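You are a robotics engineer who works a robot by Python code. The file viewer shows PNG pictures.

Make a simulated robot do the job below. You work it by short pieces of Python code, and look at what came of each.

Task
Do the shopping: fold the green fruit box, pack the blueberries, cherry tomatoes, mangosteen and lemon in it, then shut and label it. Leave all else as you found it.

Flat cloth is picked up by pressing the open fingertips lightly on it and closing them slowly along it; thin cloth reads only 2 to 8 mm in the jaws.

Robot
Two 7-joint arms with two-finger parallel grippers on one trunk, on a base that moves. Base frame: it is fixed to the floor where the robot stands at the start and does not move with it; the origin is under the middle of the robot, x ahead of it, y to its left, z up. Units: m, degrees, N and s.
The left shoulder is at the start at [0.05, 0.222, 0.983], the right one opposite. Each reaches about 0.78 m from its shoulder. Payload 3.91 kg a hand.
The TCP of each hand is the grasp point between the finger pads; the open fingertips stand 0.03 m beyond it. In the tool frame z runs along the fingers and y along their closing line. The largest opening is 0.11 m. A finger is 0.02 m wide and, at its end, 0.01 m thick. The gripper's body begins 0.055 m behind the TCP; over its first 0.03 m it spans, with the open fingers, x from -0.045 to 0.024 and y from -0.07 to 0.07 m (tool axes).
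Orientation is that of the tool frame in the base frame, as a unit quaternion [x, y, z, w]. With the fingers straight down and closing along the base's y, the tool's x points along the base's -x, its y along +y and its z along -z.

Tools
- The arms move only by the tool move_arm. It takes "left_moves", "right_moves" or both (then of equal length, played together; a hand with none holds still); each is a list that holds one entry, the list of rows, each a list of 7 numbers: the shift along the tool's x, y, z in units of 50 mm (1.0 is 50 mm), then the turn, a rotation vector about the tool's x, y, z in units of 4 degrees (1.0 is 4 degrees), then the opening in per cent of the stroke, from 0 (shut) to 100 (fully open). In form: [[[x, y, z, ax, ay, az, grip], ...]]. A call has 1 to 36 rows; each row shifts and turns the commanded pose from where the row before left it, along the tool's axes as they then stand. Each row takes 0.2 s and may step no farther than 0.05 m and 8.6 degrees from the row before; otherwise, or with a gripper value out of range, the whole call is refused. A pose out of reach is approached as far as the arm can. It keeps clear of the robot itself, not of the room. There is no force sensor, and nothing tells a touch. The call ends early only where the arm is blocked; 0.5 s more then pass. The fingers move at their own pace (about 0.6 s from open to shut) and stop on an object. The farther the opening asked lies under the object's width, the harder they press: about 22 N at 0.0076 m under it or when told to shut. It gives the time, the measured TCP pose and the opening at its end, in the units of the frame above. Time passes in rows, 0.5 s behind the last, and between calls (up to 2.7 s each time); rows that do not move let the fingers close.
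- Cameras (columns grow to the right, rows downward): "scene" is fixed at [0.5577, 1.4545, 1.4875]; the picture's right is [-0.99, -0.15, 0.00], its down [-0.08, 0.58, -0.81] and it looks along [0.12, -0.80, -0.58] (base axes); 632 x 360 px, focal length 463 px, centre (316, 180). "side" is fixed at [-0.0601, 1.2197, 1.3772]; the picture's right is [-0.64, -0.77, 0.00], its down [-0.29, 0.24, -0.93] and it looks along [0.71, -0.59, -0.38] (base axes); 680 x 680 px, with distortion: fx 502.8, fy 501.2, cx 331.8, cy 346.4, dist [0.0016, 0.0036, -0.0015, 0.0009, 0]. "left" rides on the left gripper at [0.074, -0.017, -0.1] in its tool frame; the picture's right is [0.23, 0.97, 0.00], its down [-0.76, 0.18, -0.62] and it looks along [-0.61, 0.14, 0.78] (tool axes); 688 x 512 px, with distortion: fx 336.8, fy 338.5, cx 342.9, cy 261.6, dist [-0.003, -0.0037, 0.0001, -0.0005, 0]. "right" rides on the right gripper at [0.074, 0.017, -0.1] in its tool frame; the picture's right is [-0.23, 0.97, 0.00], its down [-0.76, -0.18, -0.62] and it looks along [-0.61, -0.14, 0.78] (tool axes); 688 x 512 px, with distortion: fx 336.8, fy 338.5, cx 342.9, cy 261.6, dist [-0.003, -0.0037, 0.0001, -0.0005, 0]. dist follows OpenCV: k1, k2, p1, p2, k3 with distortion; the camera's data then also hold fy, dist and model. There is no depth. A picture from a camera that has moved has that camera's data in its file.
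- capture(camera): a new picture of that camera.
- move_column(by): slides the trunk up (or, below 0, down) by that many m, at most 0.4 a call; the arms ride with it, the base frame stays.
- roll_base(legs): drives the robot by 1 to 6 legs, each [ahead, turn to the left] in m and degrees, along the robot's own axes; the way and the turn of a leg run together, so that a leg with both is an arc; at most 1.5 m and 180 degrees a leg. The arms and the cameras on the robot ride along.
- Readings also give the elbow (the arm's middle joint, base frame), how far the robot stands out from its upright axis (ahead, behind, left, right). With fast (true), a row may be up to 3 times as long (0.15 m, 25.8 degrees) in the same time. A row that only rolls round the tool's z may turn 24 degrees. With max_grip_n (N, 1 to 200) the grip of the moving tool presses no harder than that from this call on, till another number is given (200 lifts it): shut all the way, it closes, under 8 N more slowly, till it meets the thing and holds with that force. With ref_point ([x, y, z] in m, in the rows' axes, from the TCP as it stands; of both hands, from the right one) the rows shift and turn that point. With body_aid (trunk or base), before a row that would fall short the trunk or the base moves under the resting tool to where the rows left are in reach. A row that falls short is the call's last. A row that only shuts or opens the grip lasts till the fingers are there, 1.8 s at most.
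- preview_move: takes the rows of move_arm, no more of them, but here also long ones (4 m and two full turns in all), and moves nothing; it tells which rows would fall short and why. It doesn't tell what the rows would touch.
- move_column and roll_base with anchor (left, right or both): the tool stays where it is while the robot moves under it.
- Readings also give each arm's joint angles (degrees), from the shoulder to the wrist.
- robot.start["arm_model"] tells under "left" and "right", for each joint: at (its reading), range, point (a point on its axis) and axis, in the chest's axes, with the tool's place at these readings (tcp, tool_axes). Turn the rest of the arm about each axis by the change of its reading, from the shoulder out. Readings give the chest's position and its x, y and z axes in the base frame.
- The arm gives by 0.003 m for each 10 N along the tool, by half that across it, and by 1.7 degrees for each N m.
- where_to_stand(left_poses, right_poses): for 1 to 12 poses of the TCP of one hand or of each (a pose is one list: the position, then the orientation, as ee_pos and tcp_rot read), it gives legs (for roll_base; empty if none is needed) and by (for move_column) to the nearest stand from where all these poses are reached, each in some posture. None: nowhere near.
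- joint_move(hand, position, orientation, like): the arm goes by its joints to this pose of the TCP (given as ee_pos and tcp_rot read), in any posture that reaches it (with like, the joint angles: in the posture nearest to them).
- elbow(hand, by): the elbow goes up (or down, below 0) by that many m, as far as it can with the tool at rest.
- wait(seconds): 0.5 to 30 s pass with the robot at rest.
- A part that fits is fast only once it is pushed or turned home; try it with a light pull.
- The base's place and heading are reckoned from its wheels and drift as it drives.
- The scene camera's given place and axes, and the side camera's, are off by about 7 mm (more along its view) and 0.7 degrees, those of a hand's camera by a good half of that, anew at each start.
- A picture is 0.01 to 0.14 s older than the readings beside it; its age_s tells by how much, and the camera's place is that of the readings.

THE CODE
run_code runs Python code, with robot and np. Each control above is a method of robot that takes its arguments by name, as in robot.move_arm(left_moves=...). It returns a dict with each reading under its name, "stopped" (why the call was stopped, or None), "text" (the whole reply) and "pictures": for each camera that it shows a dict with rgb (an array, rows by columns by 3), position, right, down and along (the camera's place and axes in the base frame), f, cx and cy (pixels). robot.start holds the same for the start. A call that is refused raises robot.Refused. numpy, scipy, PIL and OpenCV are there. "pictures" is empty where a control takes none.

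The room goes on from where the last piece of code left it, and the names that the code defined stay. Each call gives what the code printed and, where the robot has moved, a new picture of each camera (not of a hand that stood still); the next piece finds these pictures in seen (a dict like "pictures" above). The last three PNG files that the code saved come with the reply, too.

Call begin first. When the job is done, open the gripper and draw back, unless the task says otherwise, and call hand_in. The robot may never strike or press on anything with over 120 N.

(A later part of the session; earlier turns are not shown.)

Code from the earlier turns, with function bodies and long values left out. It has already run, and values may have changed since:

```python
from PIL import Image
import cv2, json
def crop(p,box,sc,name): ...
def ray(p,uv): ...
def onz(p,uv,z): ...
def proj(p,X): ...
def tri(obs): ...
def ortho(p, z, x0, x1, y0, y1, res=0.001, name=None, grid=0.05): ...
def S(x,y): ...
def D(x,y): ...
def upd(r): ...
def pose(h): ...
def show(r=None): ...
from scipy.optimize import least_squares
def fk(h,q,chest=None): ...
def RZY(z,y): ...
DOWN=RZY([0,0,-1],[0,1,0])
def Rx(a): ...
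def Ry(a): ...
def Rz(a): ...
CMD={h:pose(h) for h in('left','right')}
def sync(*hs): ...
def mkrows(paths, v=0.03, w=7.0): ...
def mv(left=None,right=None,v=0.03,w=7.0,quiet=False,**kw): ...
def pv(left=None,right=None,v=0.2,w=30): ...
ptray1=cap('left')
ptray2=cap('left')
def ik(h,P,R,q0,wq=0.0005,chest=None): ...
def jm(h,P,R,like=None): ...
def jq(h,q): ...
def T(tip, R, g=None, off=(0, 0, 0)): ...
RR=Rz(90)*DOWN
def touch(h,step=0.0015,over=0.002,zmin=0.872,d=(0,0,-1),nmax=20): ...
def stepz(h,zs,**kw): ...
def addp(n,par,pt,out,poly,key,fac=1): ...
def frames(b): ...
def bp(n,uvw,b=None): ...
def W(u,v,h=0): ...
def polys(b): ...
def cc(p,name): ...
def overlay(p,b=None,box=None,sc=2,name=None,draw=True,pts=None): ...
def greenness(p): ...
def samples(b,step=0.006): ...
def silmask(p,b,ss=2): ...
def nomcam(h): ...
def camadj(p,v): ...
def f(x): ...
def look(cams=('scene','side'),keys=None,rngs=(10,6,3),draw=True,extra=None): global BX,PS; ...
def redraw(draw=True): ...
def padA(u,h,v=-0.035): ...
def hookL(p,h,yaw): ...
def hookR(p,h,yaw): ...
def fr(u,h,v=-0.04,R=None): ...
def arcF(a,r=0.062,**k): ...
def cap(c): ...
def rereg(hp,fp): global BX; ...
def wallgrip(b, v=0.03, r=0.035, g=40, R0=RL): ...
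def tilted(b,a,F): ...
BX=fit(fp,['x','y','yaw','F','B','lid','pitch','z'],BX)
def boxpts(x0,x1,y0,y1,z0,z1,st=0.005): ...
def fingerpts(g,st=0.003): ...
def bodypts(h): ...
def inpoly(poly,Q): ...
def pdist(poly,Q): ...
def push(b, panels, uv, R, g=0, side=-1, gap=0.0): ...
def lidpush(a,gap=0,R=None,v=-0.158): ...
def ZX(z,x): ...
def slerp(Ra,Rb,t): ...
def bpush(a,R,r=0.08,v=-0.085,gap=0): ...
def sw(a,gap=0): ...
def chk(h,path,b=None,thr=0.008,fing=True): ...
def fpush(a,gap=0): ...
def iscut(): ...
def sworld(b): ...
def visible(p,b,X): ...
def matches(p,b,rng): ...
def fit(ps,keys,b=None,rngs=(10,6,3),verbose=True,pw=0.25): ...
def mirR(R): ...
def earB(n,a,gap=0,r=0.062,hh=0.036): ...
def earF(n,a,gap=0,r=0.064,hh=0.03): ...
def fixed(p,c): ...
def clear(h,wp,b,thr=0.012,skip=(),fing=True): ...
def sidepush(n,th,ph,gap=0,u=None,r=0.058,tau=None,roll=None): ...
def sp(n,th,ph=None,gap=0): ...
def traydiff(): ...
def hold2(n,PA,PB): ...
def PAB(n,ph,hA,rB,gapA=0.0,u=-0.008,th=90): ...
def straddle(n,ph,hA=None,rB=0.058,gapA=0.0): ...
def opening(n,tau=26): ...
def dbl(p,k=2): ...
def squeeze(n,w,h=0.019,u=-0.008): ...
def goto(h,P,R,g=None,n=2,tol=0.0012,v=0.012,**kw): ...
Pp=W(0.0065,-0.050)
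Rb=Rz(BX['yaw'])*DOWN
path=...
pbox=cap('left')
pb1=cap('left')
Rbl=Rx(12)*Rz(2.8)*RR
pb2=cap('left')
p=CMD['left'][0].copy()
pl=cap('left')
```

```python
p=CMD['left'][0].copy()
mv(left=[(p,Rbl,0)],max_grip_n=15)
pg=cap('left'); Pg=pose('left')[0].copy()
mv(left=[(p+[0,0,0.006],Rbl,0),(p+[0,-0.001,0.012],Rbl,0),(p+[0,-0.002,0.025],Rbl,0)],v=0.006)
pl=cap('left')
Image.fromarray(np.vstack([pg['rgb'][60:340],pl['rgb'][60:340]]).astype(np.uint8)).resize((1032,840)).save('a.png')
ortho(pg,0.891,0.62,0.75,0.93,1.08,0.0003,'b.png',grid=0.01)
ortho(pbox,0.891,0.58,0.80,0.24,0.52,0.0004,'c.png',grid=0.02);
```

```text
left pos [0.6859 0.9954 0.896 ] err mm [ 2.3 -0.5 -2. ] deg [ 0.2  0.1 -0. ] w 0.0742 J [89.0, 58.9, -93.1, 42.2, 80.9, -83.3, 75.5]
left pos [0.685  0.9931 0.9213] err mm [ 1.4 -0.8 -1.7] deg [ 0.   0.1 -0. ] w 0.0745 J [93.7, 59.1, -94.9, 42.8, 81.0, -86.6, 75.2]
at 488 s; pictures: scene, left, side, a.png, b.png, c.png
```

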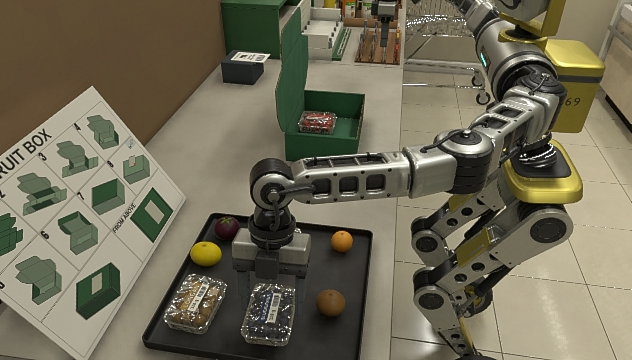

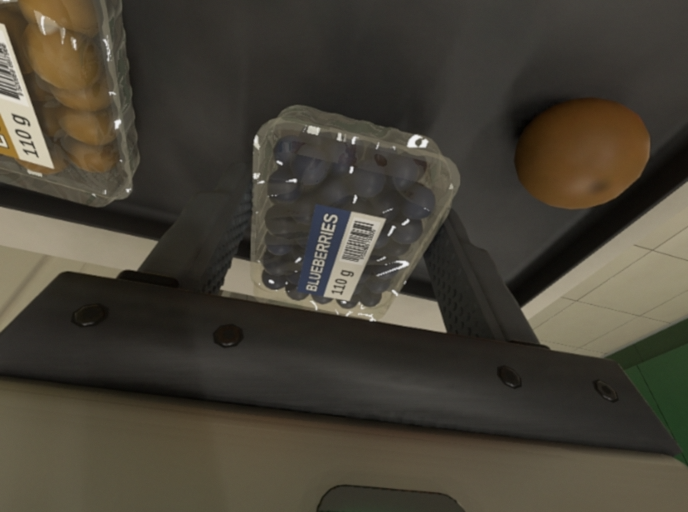

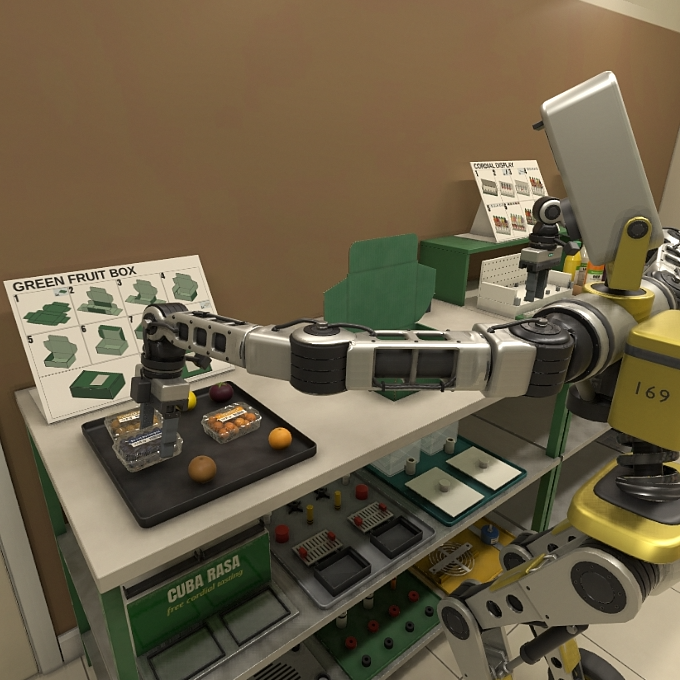

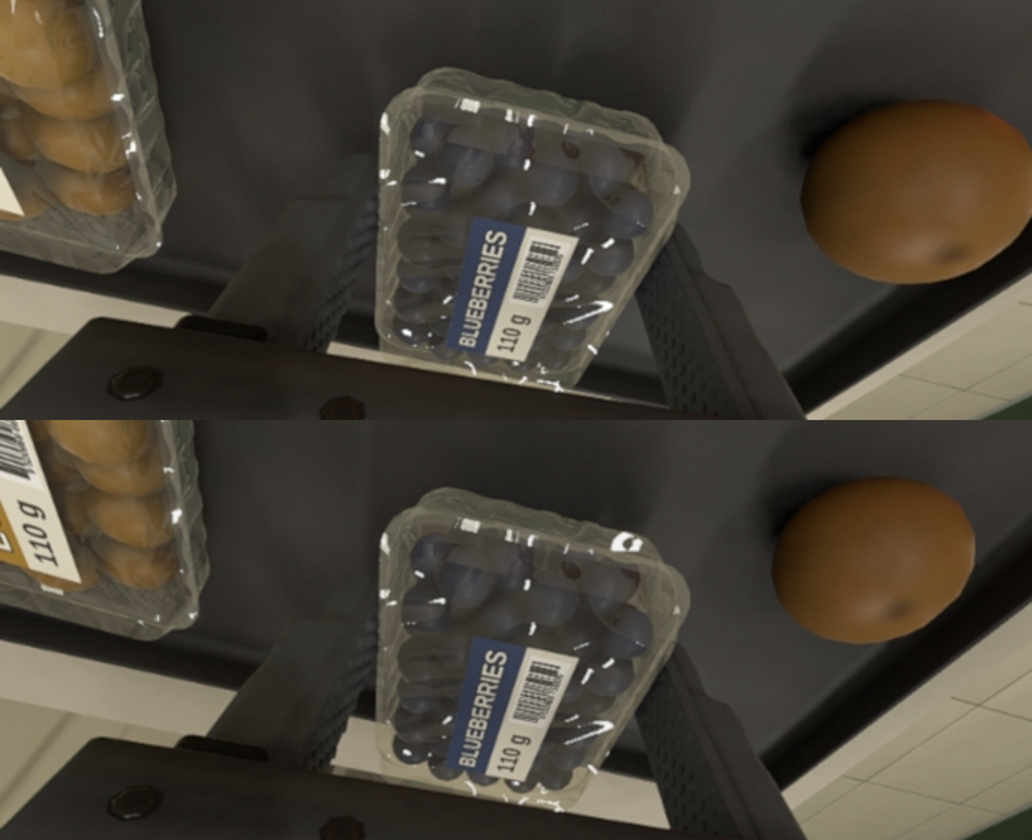

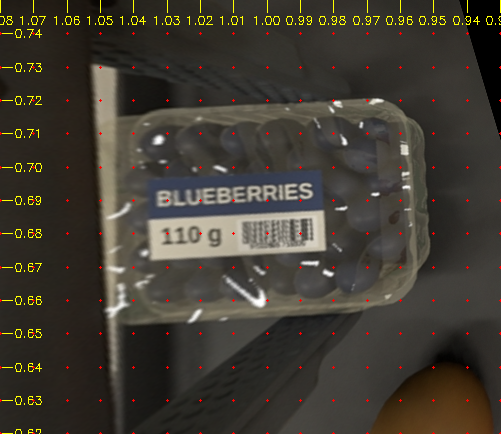

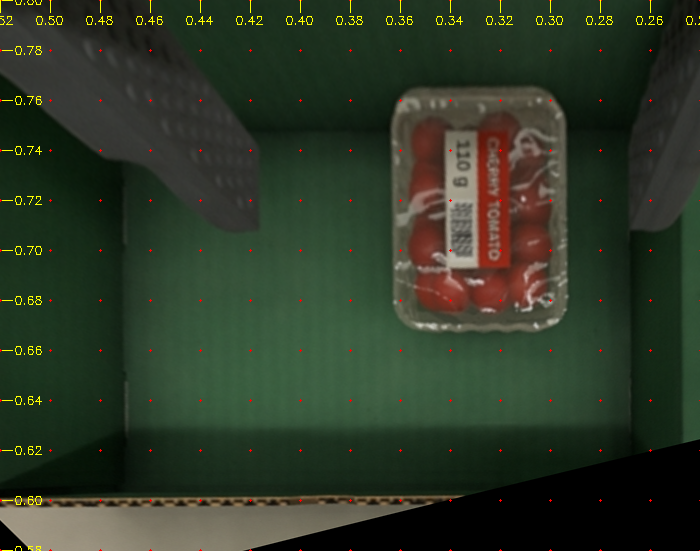

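```python
Pp=W(0.017,0.052); Rb=Rz(-92.9)*Rbl
path=[(np.array([0.683,0.97,1.01]),Rbl,0),(np.array([0.65,0.85,1.02]),Rz(-30)*Rbl,0),(np.array([0.65,0.62,1.02]),Rb,0),(np.array([Pp[0]-0.02,Pp[1],1.01]),Rb,0)]
low=[(np.array([Pp[0]-0.015,Pp[1],0.93]),Rb,0),(np.array([Pp[0]-0.002,Pp[1],0.91]),Rb,0)]
chk('left',[(w[0],w[1],70) for w in path+low]+[(np.array([Pp[0],Pp[1],0.895]),Rb,77)]); pv(left=path+low)
mv(left=path,v=0.02,w=5)
pl=cap('left'); overlay(pl,BX,(0,0,688,340),1.8,'a.png'); traydiff()
```

```text
chk left 0 [0.684 0.989 0.94 ] ['finger-obst1 6']
 chk left 41 [0.704 0.43  0.895] ['finger-iL 8']
every row is in reach
left pos [0.6888 0.4298 1.0067] err mm [ 5.2 -0.2 -3.3] deg [-0.2 -0.4 -0. ] w 0.0745 J [103.7, 21.4, -90.6, 91.9, 91.7, -88.9, 69.1]
tray [0 0] 0.838; orange [0 0] 0.77; kumq [0 0] 0.968; kiwi [0 0] 0.929; longan [0 0] 0.989;
at 495 s; pictures: scene, left, side, a.png
```

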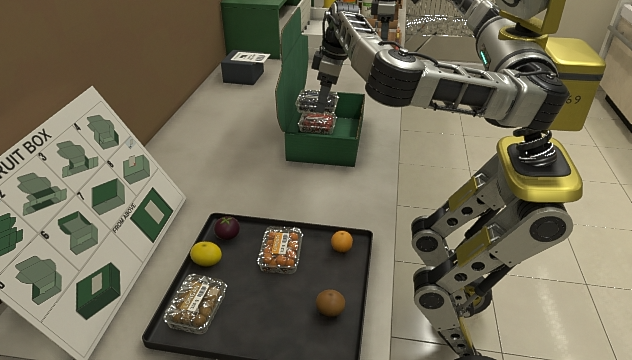

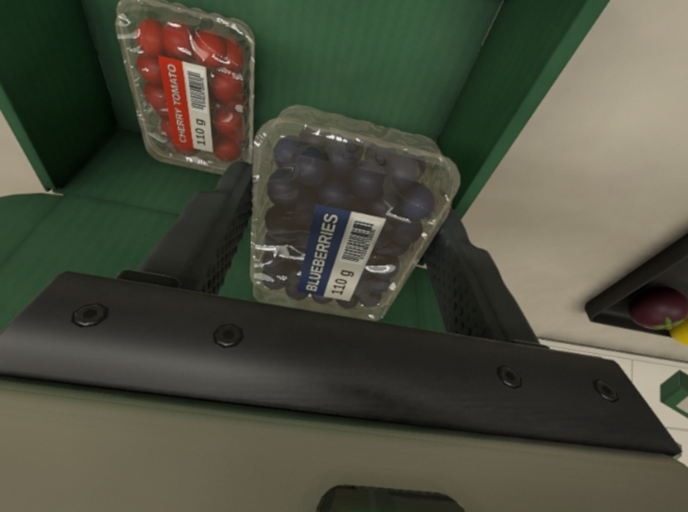

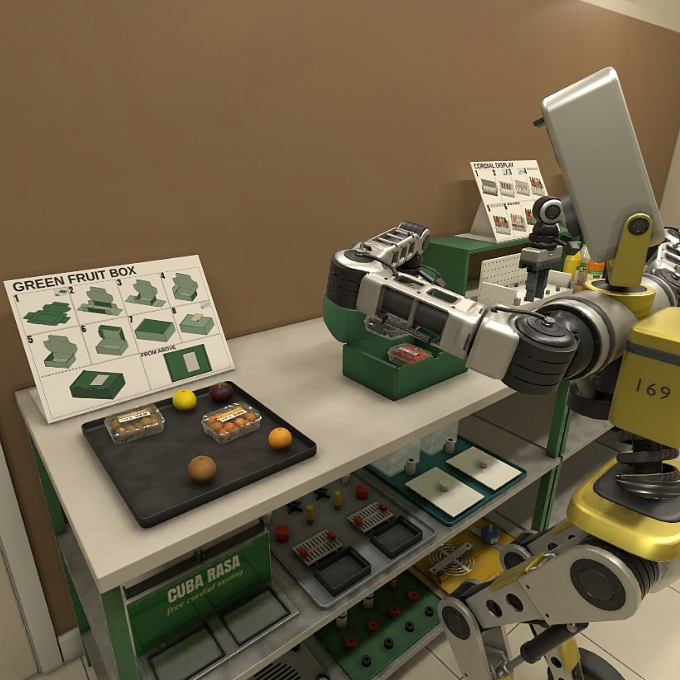

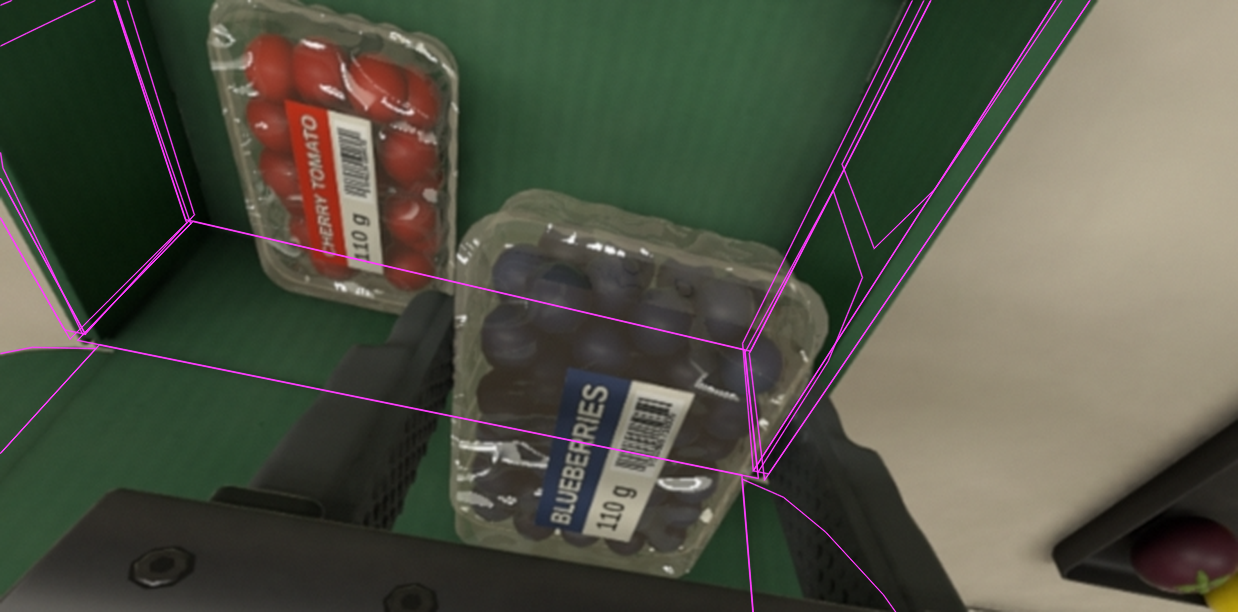

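```python
y=Pp[1]-0.003
mv(left=[(np.array([Pp[0]-0.017,y,0.93]),Rb,0),(np.array([Pp[0]-0.004,y,0.908]),Rb,0)],v=0.012)
stepz('left',[0.901,0.898,0.895,0.893])
crop(cap('scene'),(270,60,380,180),7,'b.png')
```

```text
left pos [0.7035 0.4282 0.9052] err mm [ 3.9  1.2 -2.8] deg [-0.2 -0.4 -0. ] w 0.0745 J [94.8, 20.2, -97.5, 90.2, 83.2, -79.0, 69.6]
0.901 [0.7035 0.4261 0.8992] [ 3.9 -0.9 -1.8] 0.0745
0.898 [0.7038 0.4281 0.8954] [ 4.2  1.1 -2.6] 0.0745
0.895 [0.7038 0.428  0.8952] [4.2 1.  0.2] 0.0745
0.893 [0.7038 0.428  0.8952] [4.2 1.  2.2] 0.0745
at 499 s; pictures: scene, left, side, b.png
```

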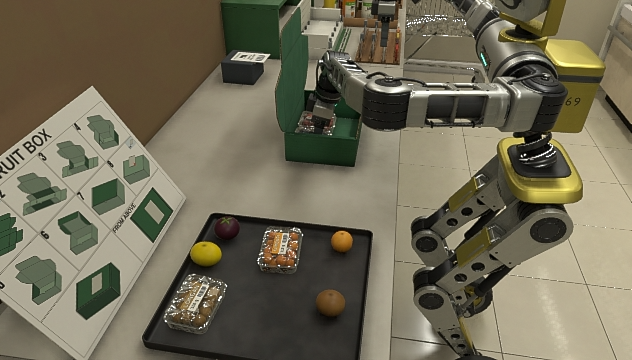

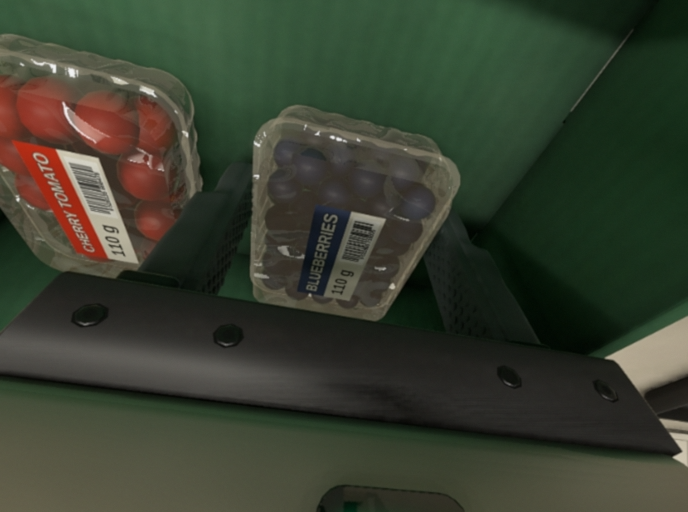

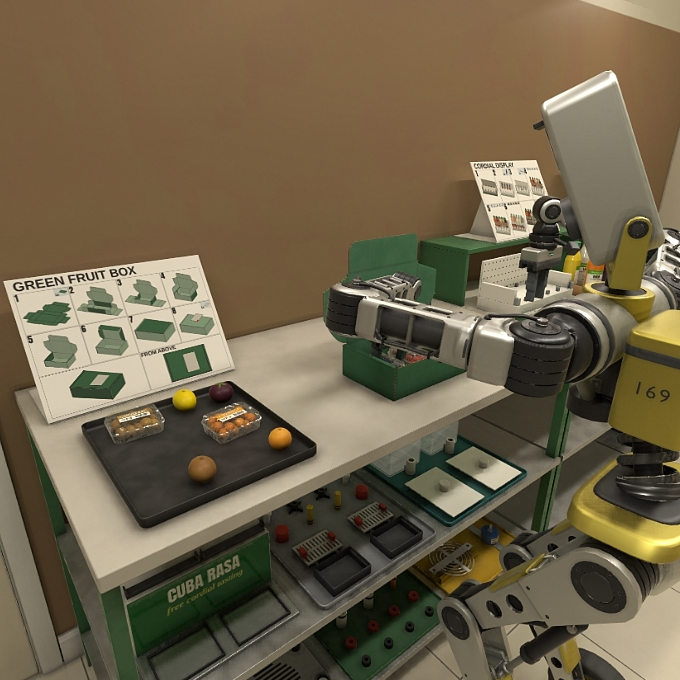

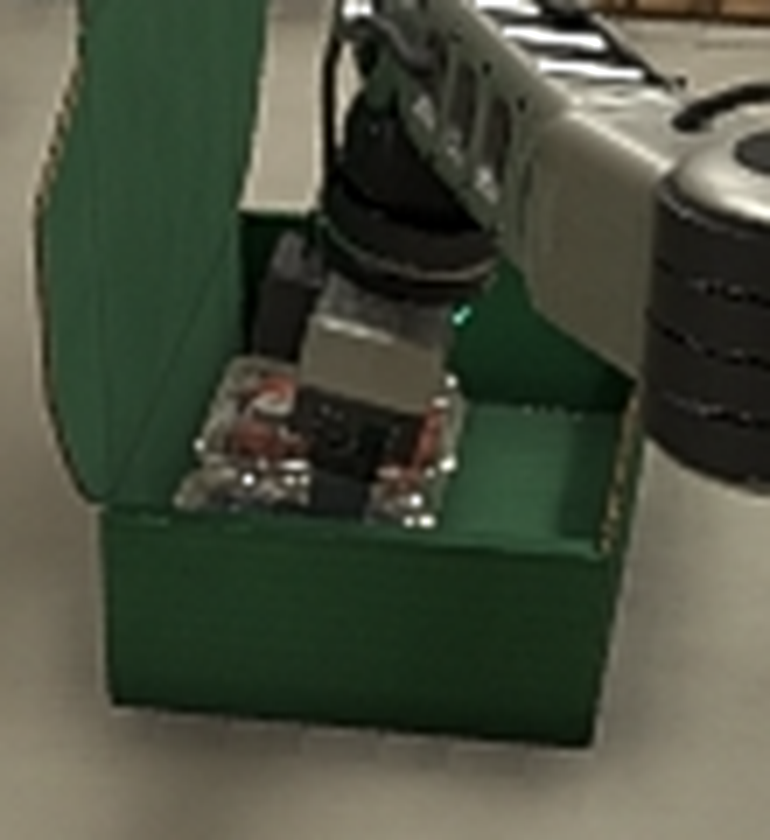

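```python
p=CMD['left'][0].copy(); p[2]=0.896
mv(left=[(p,Rb,0)],quiet=True)
mv(left=[(p,Rb,76),(p,Rb,76)])
def Rt_(az,tilt,roll=0): return Rz(az)*Ry(-tilt)*Rz(roll)*DOWN
Rm=Rt_(25,22)
path=[(np.array([p[0]-0.008,p[1],0.94]),Rb,76),(np.array([0.66,p[1]-0.03,1.02]),DOWN,76),(np.array([0.66,0.64,1.03]),Rt_(10,12),90),(np.array([0.785,0.81,0.985]),Rm,100)]
chk('left',path); pv(left=path+[(np.array([0.824,0.798,0.89]),Rm,100)])
mv(left=path[:2],v=0.02); pbox=cap('left')
mv(left=path[2:],v=0.03)
pm1=cap('left'); overlay(pm1,None,(0,0,688,340),1.8,'a.png',draw=False)
ortho(pm1,0.875,0.72,0.92,0.72,0.95,0.0003,'b.png',grid=0.01)
ortho(pbox,0.891,0.58,0.80,0.24,0.52,0.0004,'c.png',grid=0.02);
```

```text
left pos [0.7041 0.4268 0.8935] err mm [ 4.5 -0.2 -2.5] deg [0.  0.1 0.2] w 0.0835 J [93.6, 19.9, -97.9, 89.8, 82.4, -78.5, 69.7]
every row is in reach
left pos [0.6604 0.3952 1.0152] err mm [ 0.4 -1.8 -4.8] deg [ 0.1 -0.1 -0. ] w 0.0835 J [104.5, 13.5, -89.0, 82.5, 103.4, -96.1, 68.4]
left pos [0.7854 0.8088 0.9828] err mm [ 0.4 -1.2 -2.2] deg [ 0.2 -0.2  0.3] w 0.1099 J [98.7, 53.7, -92.3, 69.3, 79.0, -79.1, 40.0]
at 507 s; pictures: scene, left, side, a.png, b.png, c.png
```

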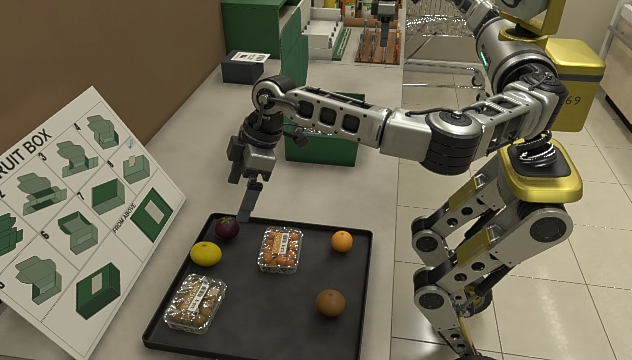

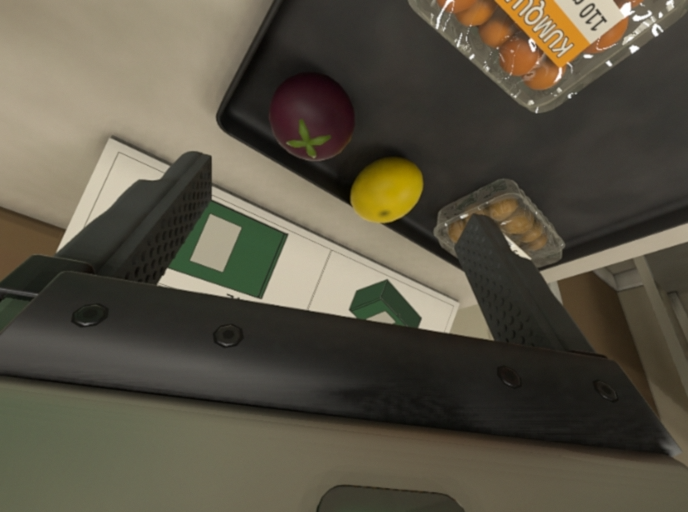

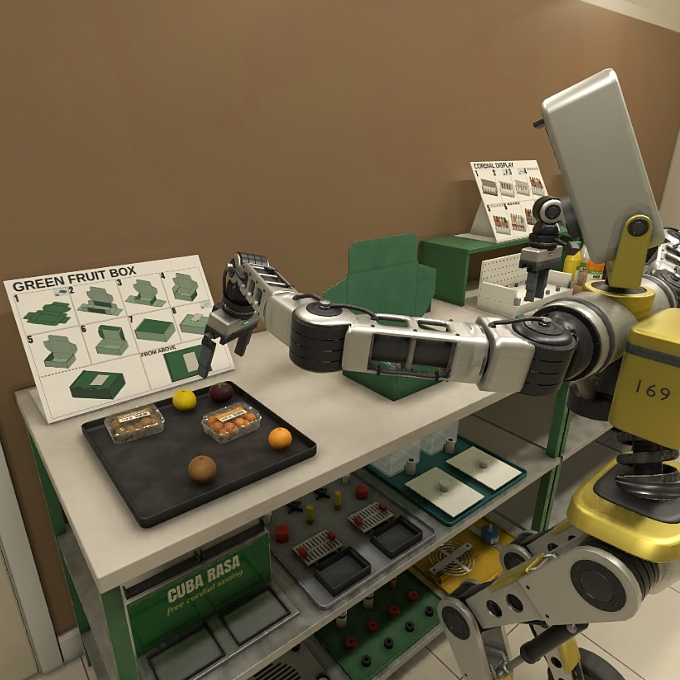

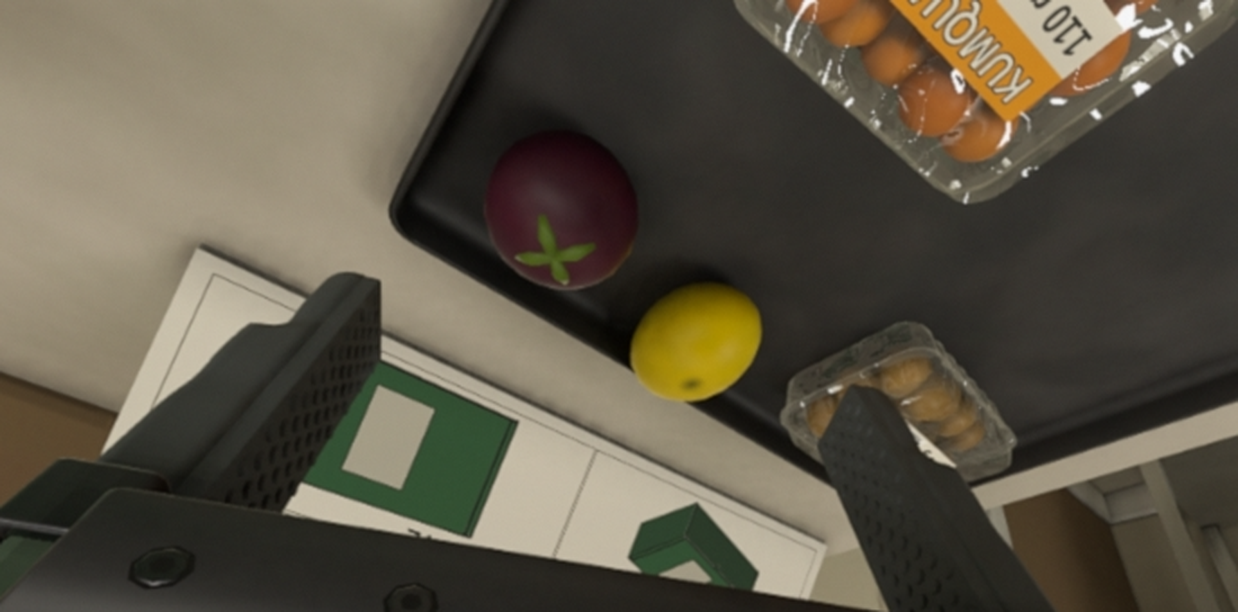

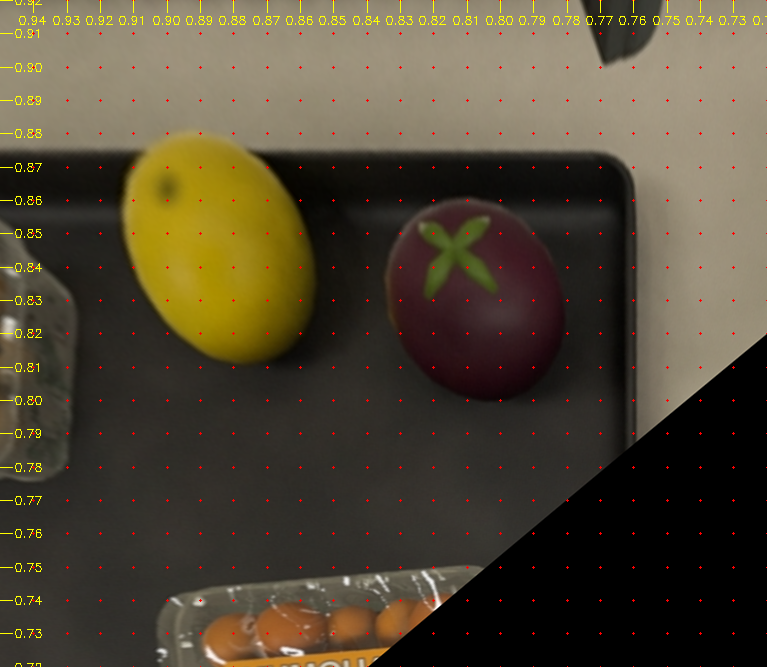

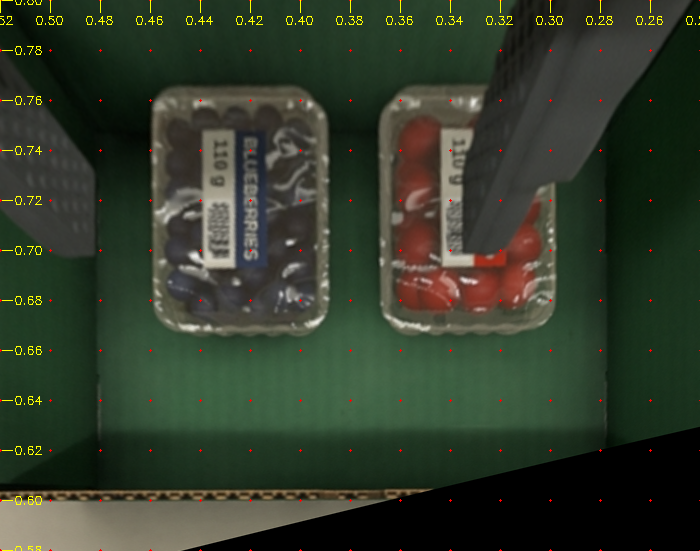

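```python
def sil(p,X,kind):
    rgb=p['rgb'].astype(np.uint8);hsv=cv2.cvtColor(rgb,cv2.COLOR_RGB2HSV).astype(int);r_,g_,b_=[rgb[...,i].astype(int) for i in range(3)]
    if kind=='lem': m=(hsv[...,0]>20)&(hsv[...,0]<36)&(hsv[...,1]>150)&(hsv[...,2]>60)
    else: m=((r_>g_*1.45)&(r_>g_+9)&(b_>g_*0.85))|((hsv[...,0]>30)&(hsv[...,0]<50)&(hsv[...,1]>120))
    q=proj(p,np.array([X]))[0];rad=0.042/np.linalg.norm(X-p['position'])*p['f']*1.2
    yy,xx=np.mgrid[:m.shape[0],:m.shape[1]];m&=((xx-q[0])**2+(yy-q[1])**2<rad**2)
    m=cv2.morphologyEx(m.astype(np.uint8),cv2.MORPH_CLOSE,np.ones((3,3),np.uint8))
    cs,_=cv2.findContours(m,cv2.RETR_EXTERNAL,cv2.CHAIN_APPROX_NONE);c=max(cs,key=cv2.contourArea);return cv2.convexHull(c)[:,0].astype(float)
def fitell(ps,X,kind):
    S=[[ray(p,uv) for uv in sil(p,X,kind)] for p in ps]
    def f(x):
        A=np.diag(1/x[3:6])@Rz(-x[6]).as_matrix();out=[]
        for s_,p in zip(S,ps):
            for o,d in s_:
                o2=A@(o-x[:3]);d2=A@d;d2/=np.linalg.norm(d2);out.append((np.linalg.norm(o2-d2*(o2@d2))-1)*0.024*1000*(1 if p['name'] in('left','right') else 0.4))
        return np.array(out+[(x[2]-x[5]-0.854)*2000,(x[3]-x[4])*20])
    o=least_squares(f,np.r_[X,0.026,0.024,0.023,10],loss='soft_l1',x_scale=[.001]*6+[5]);print(kind,np.round(o.x,4),np.round(np.median(np.abs(o.fun)),2));return o.x
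pc=cap('scene');ps=cap('side')
L1=fitell([pm1,pc,ps],np.array([0.845,0.882,0.876]),'lem'); M1=fitell([pm1,pc,ps],np.array([0.83,0.805,0.876]),'man')
for pp in (ptray1,ptray2): print(pp['position'])
crop(ptray1,(0,0,688,340),1.5,'a.png');crop(ptray2,(0,0,688,340),1.5,'b.png')
```

```text
lem [ 0.8405  0.8796  0.8793  0.0288  0.0218  0.0219 -7.7362] 0.27
man [ 0.8242  0.8044  0.8785  0.0215  0.0246  0.024  23.8298] 0.32
[0.6541 0.8436 1.1366]
[0.5154 0.863  1.1388]
at 507 s; pictures: a.png, b.png
```

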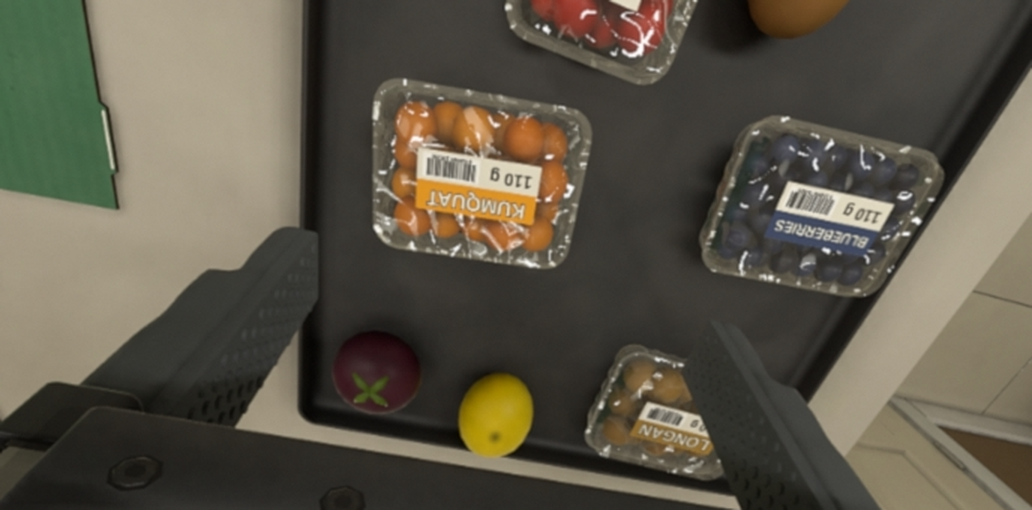

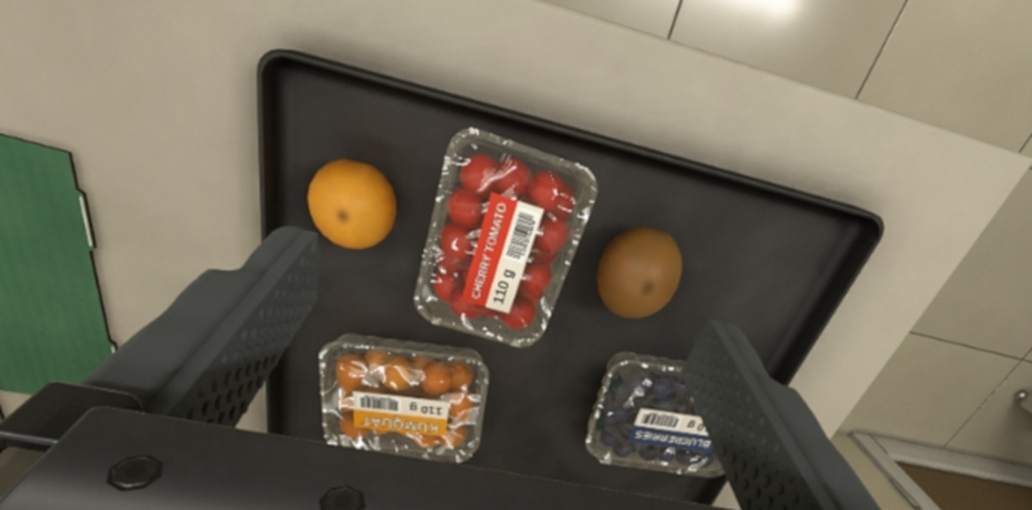

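```python
Rm=Rt_(38,17); zt=Rm.apply([0,0,1]); Cm=np.array([0.828,0.8055,0.877]); Pm=Cm-zt*0.021
pv(left=[(Pm-zt*0.05,Rm,55),(Pm,Rm,55)])
goto('left',Pm-zt*0.045,Rm,55,v=0.02)
pm2=cap('left'); M2=fitell([pm1,pm2,pc,ps],Cm,'man')
overlay(pm2,None,(0,0,688,340),1.8,'a.png',draw=False,pts=[Cm])
```

```text
every row is in reach
left [0.8135 0.793  0.938 ] [ 0.7 -0.6 -2.1] 0.061
man [ 0.8249  0.8044  0.8779  0.0225  0.0246  0.0225 34.2983] 0.3
at 509 s; pictures: scene, left, side, a.png
```

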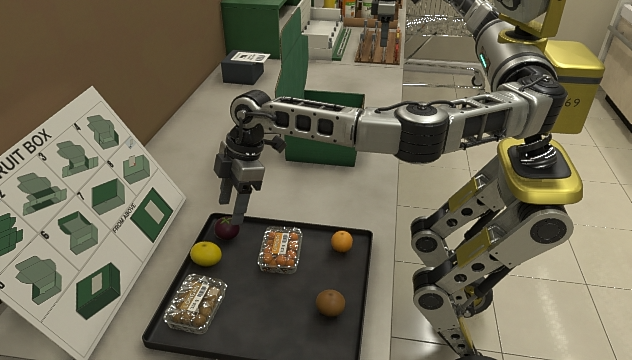

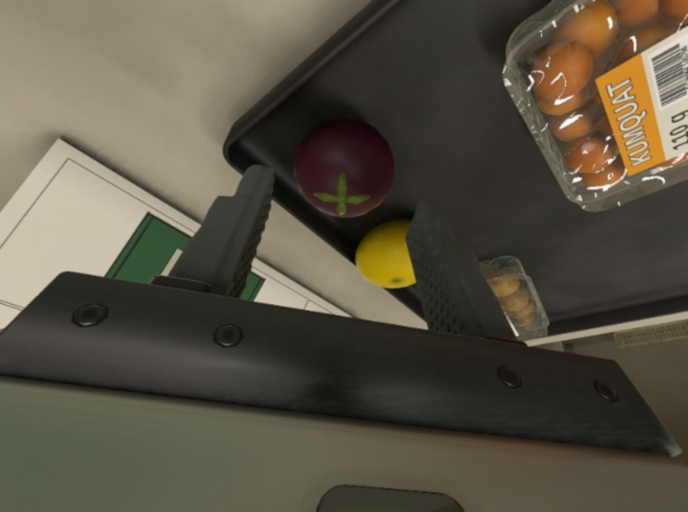

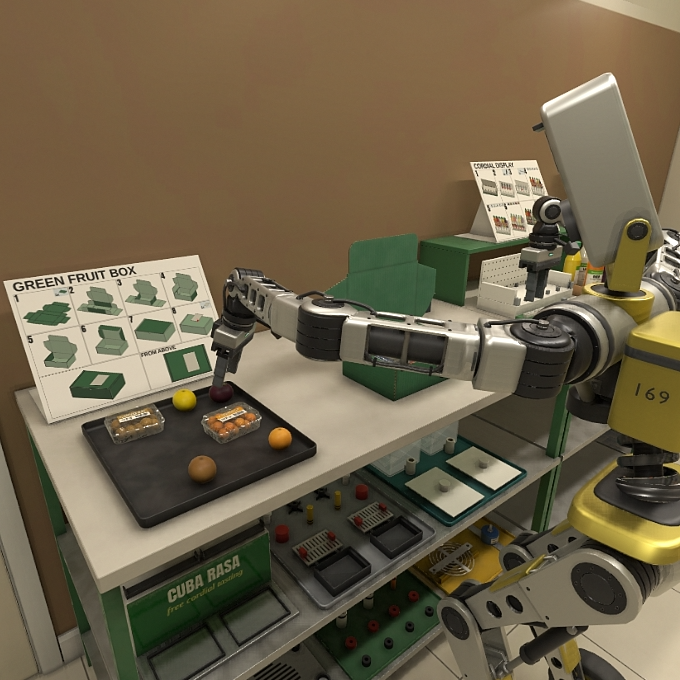

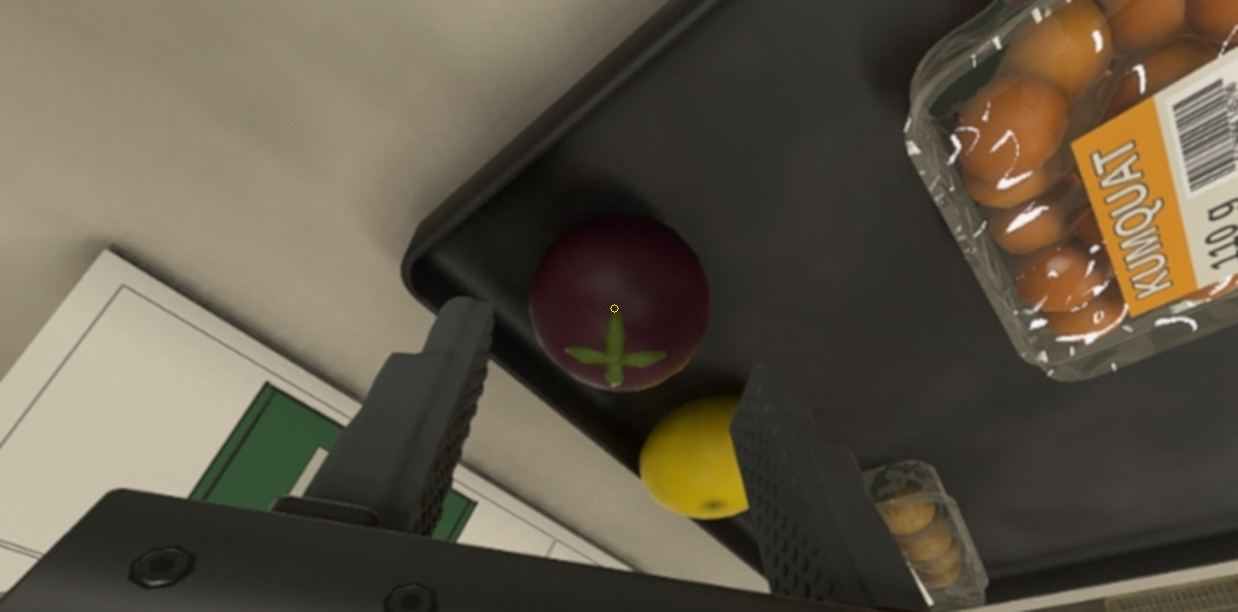

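```python
Cm=np.array([0.826,0.8052,0.877]); Pm=Cm-zt*0.020
mv(left=[(Pm-zt*0.025,Rm,54),(Pm+[0,0,0.001],Rm,54)],v=0.008)
p0=cap('left')
mv(left=[(Pm+[0,0,0.001],Rm,0)],max_grip_n=10)
Pg=pose('left')[0].copy(); pg=cap('left')
mv(left=[(Pm+[-0.003,0,0.025],Rm,0)],v=0.006)
pl=cap('left')
Image.fromarray(np.vstack([p0['rgb'][100:340],pg['rgb'][100:340],pl['rgb'][100:340]]).astype(np.uint8)).resize((1032,1080)).save('a.png')
```

```text
left pos [0.8222 0.8032 0.896 ] err mm [ 0.8  1.6 -1.1] deg [-0.2 -0.1  0.3] w 0.06 J [90.7, 39.6, -95.9, 46.9, 82.0, -74.2, 46.1]
left pos [0.8223 0.803  0.8959] err mm [ 0.9  1.4 -1.2] deg [-0.2 -0.1  0.3] w 0.0502 J [90.6, 39.6, -95.9, 46.9, 82.0, -74.2, 46.1]
left pos [0.8192 0.8014 0.921 ] err mm [ 0.8 -0.2 -0.1] deg [-0.2 -0.1  0.3] w 0.0499 J [93.0, 40.7, -95.1, 49.0, 81.6, -77.2, 46.5]
at 513 s; pictures: scene, left, side, a.png
```

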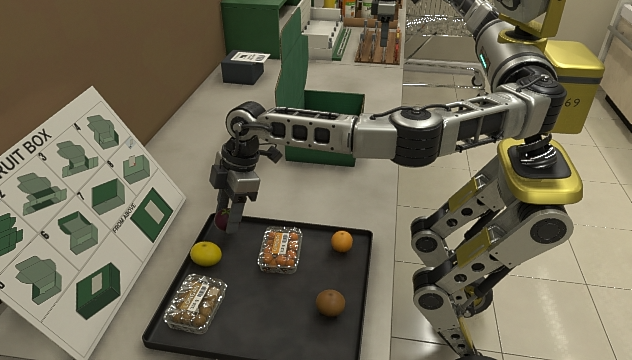

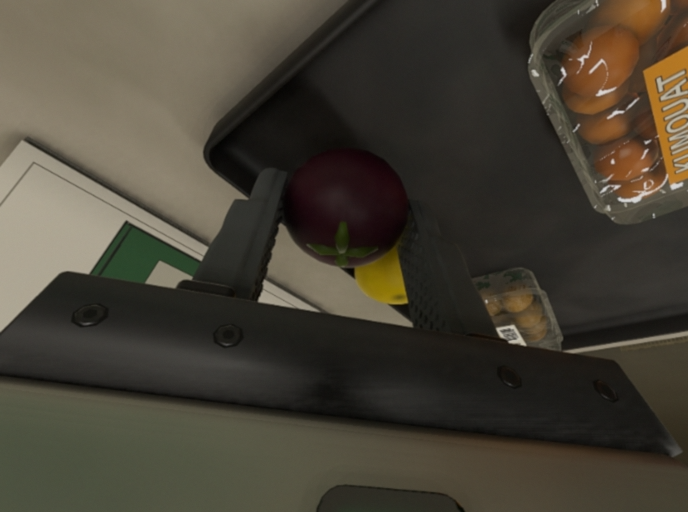

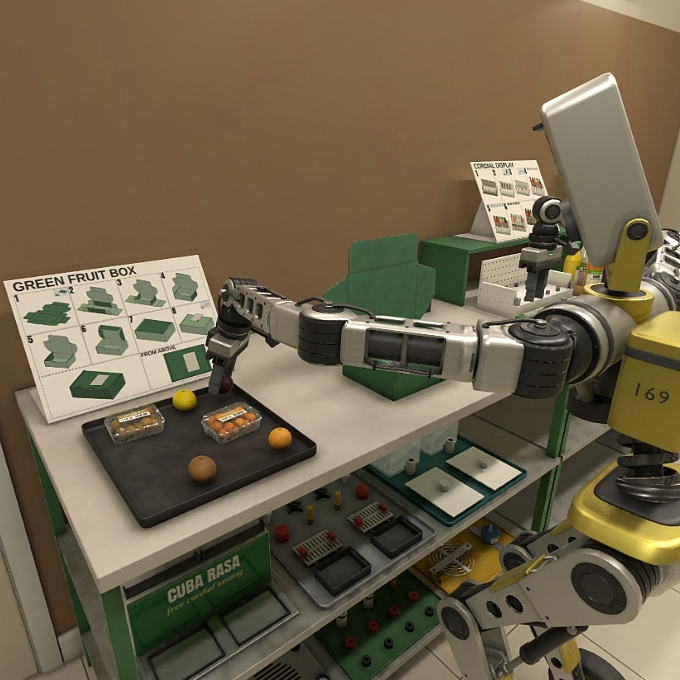

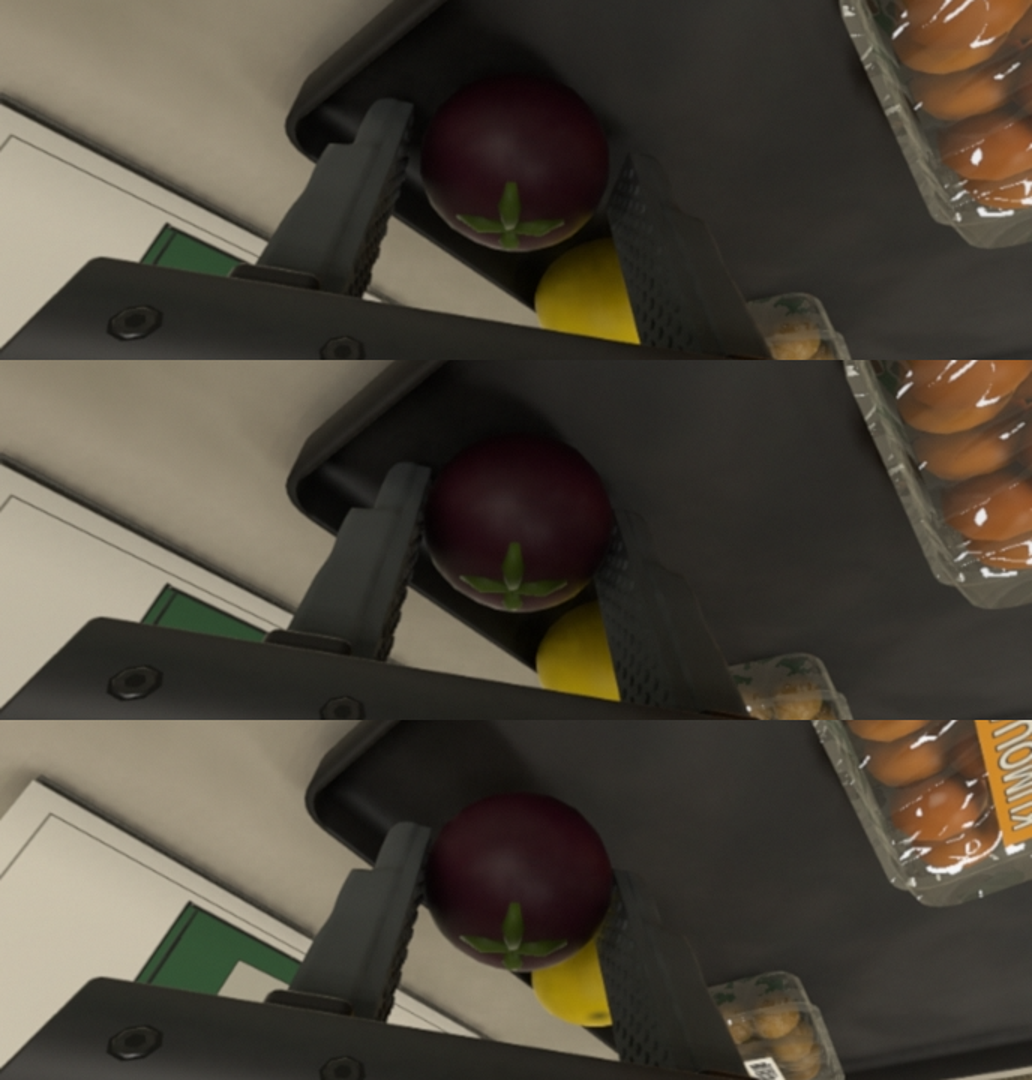

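```python
Rb=Rt_(0,9); zb=Rb.apply([0,0,1]); Cp=W(-0.047,-0.052); Pp=Cp-zb*0.020
path=[(np.array([0.79,0.79,1.0]),Rm,0),(np.array([0.66,0.64,1.02]),Rt_(10,12),0),(np.array([Pp[0],0.42,1.01]),Rb,0),(np.array([Pp[0]-0.002,Pp[1],0.99]),Rb,0),(np.array([Pp[0]-0.003,Pp[1],0.945]),Rb,0)]
chk('left',[(w[0],w[1],46) for w in path]+[(np.array([Pp[0],Pp[1],0.895]),Rb,56)])
mv(left=path,v=0.02,w=5)
goto('left',(Pp[0],Pp[1],0.94),Rb,0)
pl=cap('left'); overlay(pl,BX,(0,0,688,340),1.8,'a.png'); traydiff()
```

```text
chk left 0 [0.813 0.799 0.937] ['finger-obst1 3']
left pos [0.6378 0.3258 0.9438] err mm [ 4.5 -0.3 -1.2] deg [ 0.1 -0.1  0.4] w 0.0499 J [100.1, 4.3, -94.5, 88.7, 91.1, -85.5, 83.0]
left [0.6356 0.3265 0.938 ] [-0.7  0.4 -2. ] 0.0499
tray [0 0] 0.84; orange [0 0] 0.769; kumq [0 0] 0.964; kiwi [0 0] 0.921; longan [0 0] 0.991;
at 522 s; pictures: scene, left, side, a.png
```

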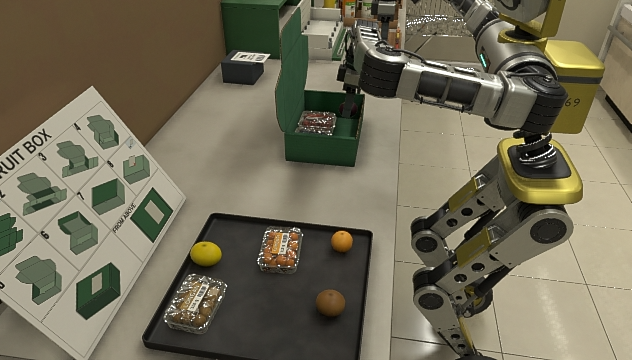

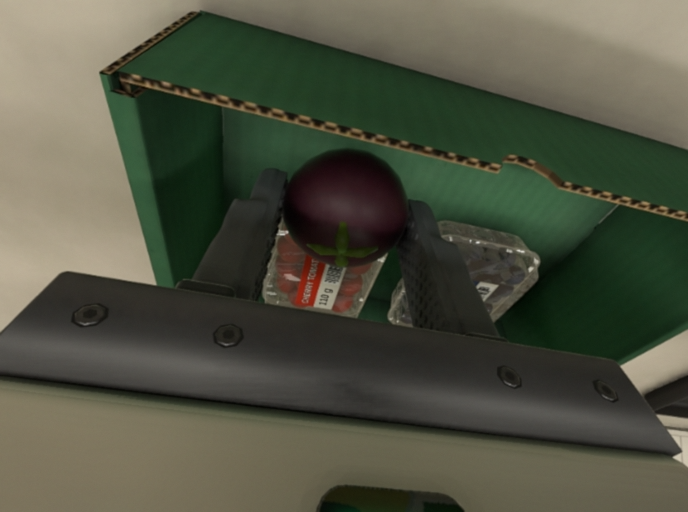

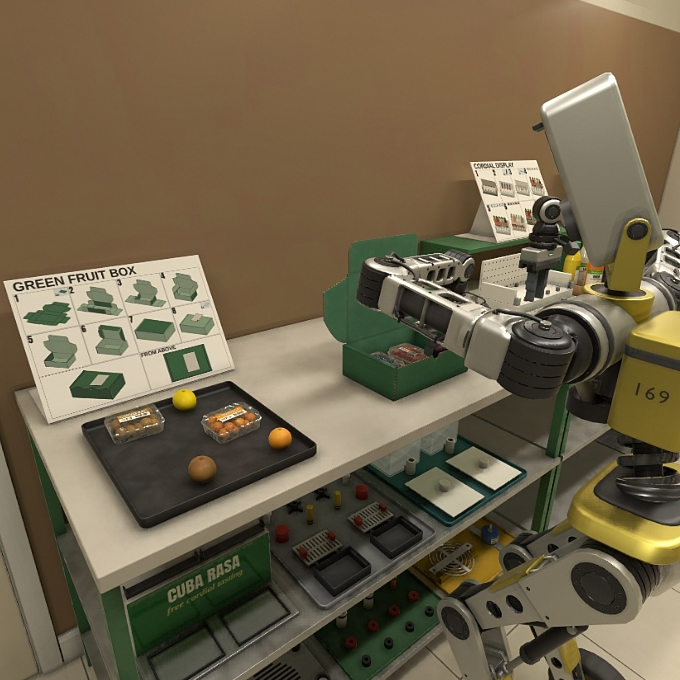

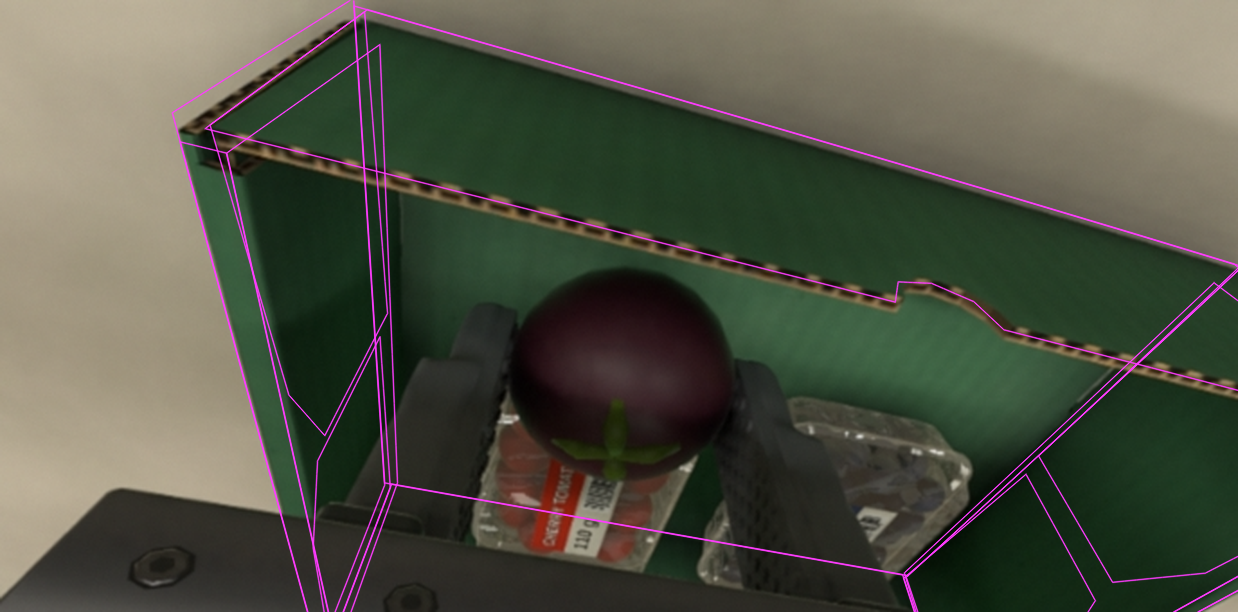

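```python
p=CMD['left'][0].copy()
mv(left=[(np.array([p[0],p[1],0.908]),Rb,0)],v=0.01)
stepz('left',[0.902,0.899,0.897,0.895,0.893])
pl=cap('left'); overlay(pl,BX,(0,0,688,340),1.8,'a.png',draw=False)
```

```text
left pos [0.6356 0.327  0.9056] err mm [ 2.5  1.3 -2.4] deg [ 0.1 -0.1  0.2] w 0.0499 J [96.3, 4.5, -97.1, 89.6, 87.2, -82.5, 84.2]
0.902 [0.6366 0.3274 0.9002] [ 3.5  1.7 -1.8] 0.0499
0.899 [0.636  0.3271 0.8974] [ 2.9  1.4 -1.6] 0.0499
0.897 [0.636  0.327  0.8971] [2.9 1.3 0.1] 0.0499
0.895 [0.636  0.3269 0.897 ] [2.9 1.2 2. ] 0.0499
0.893 [0.6362 0.3269 0.8969] [3.1 1.2 3.9] 0.0499
at 526 s; pictures: scene, left, side, a.png
```

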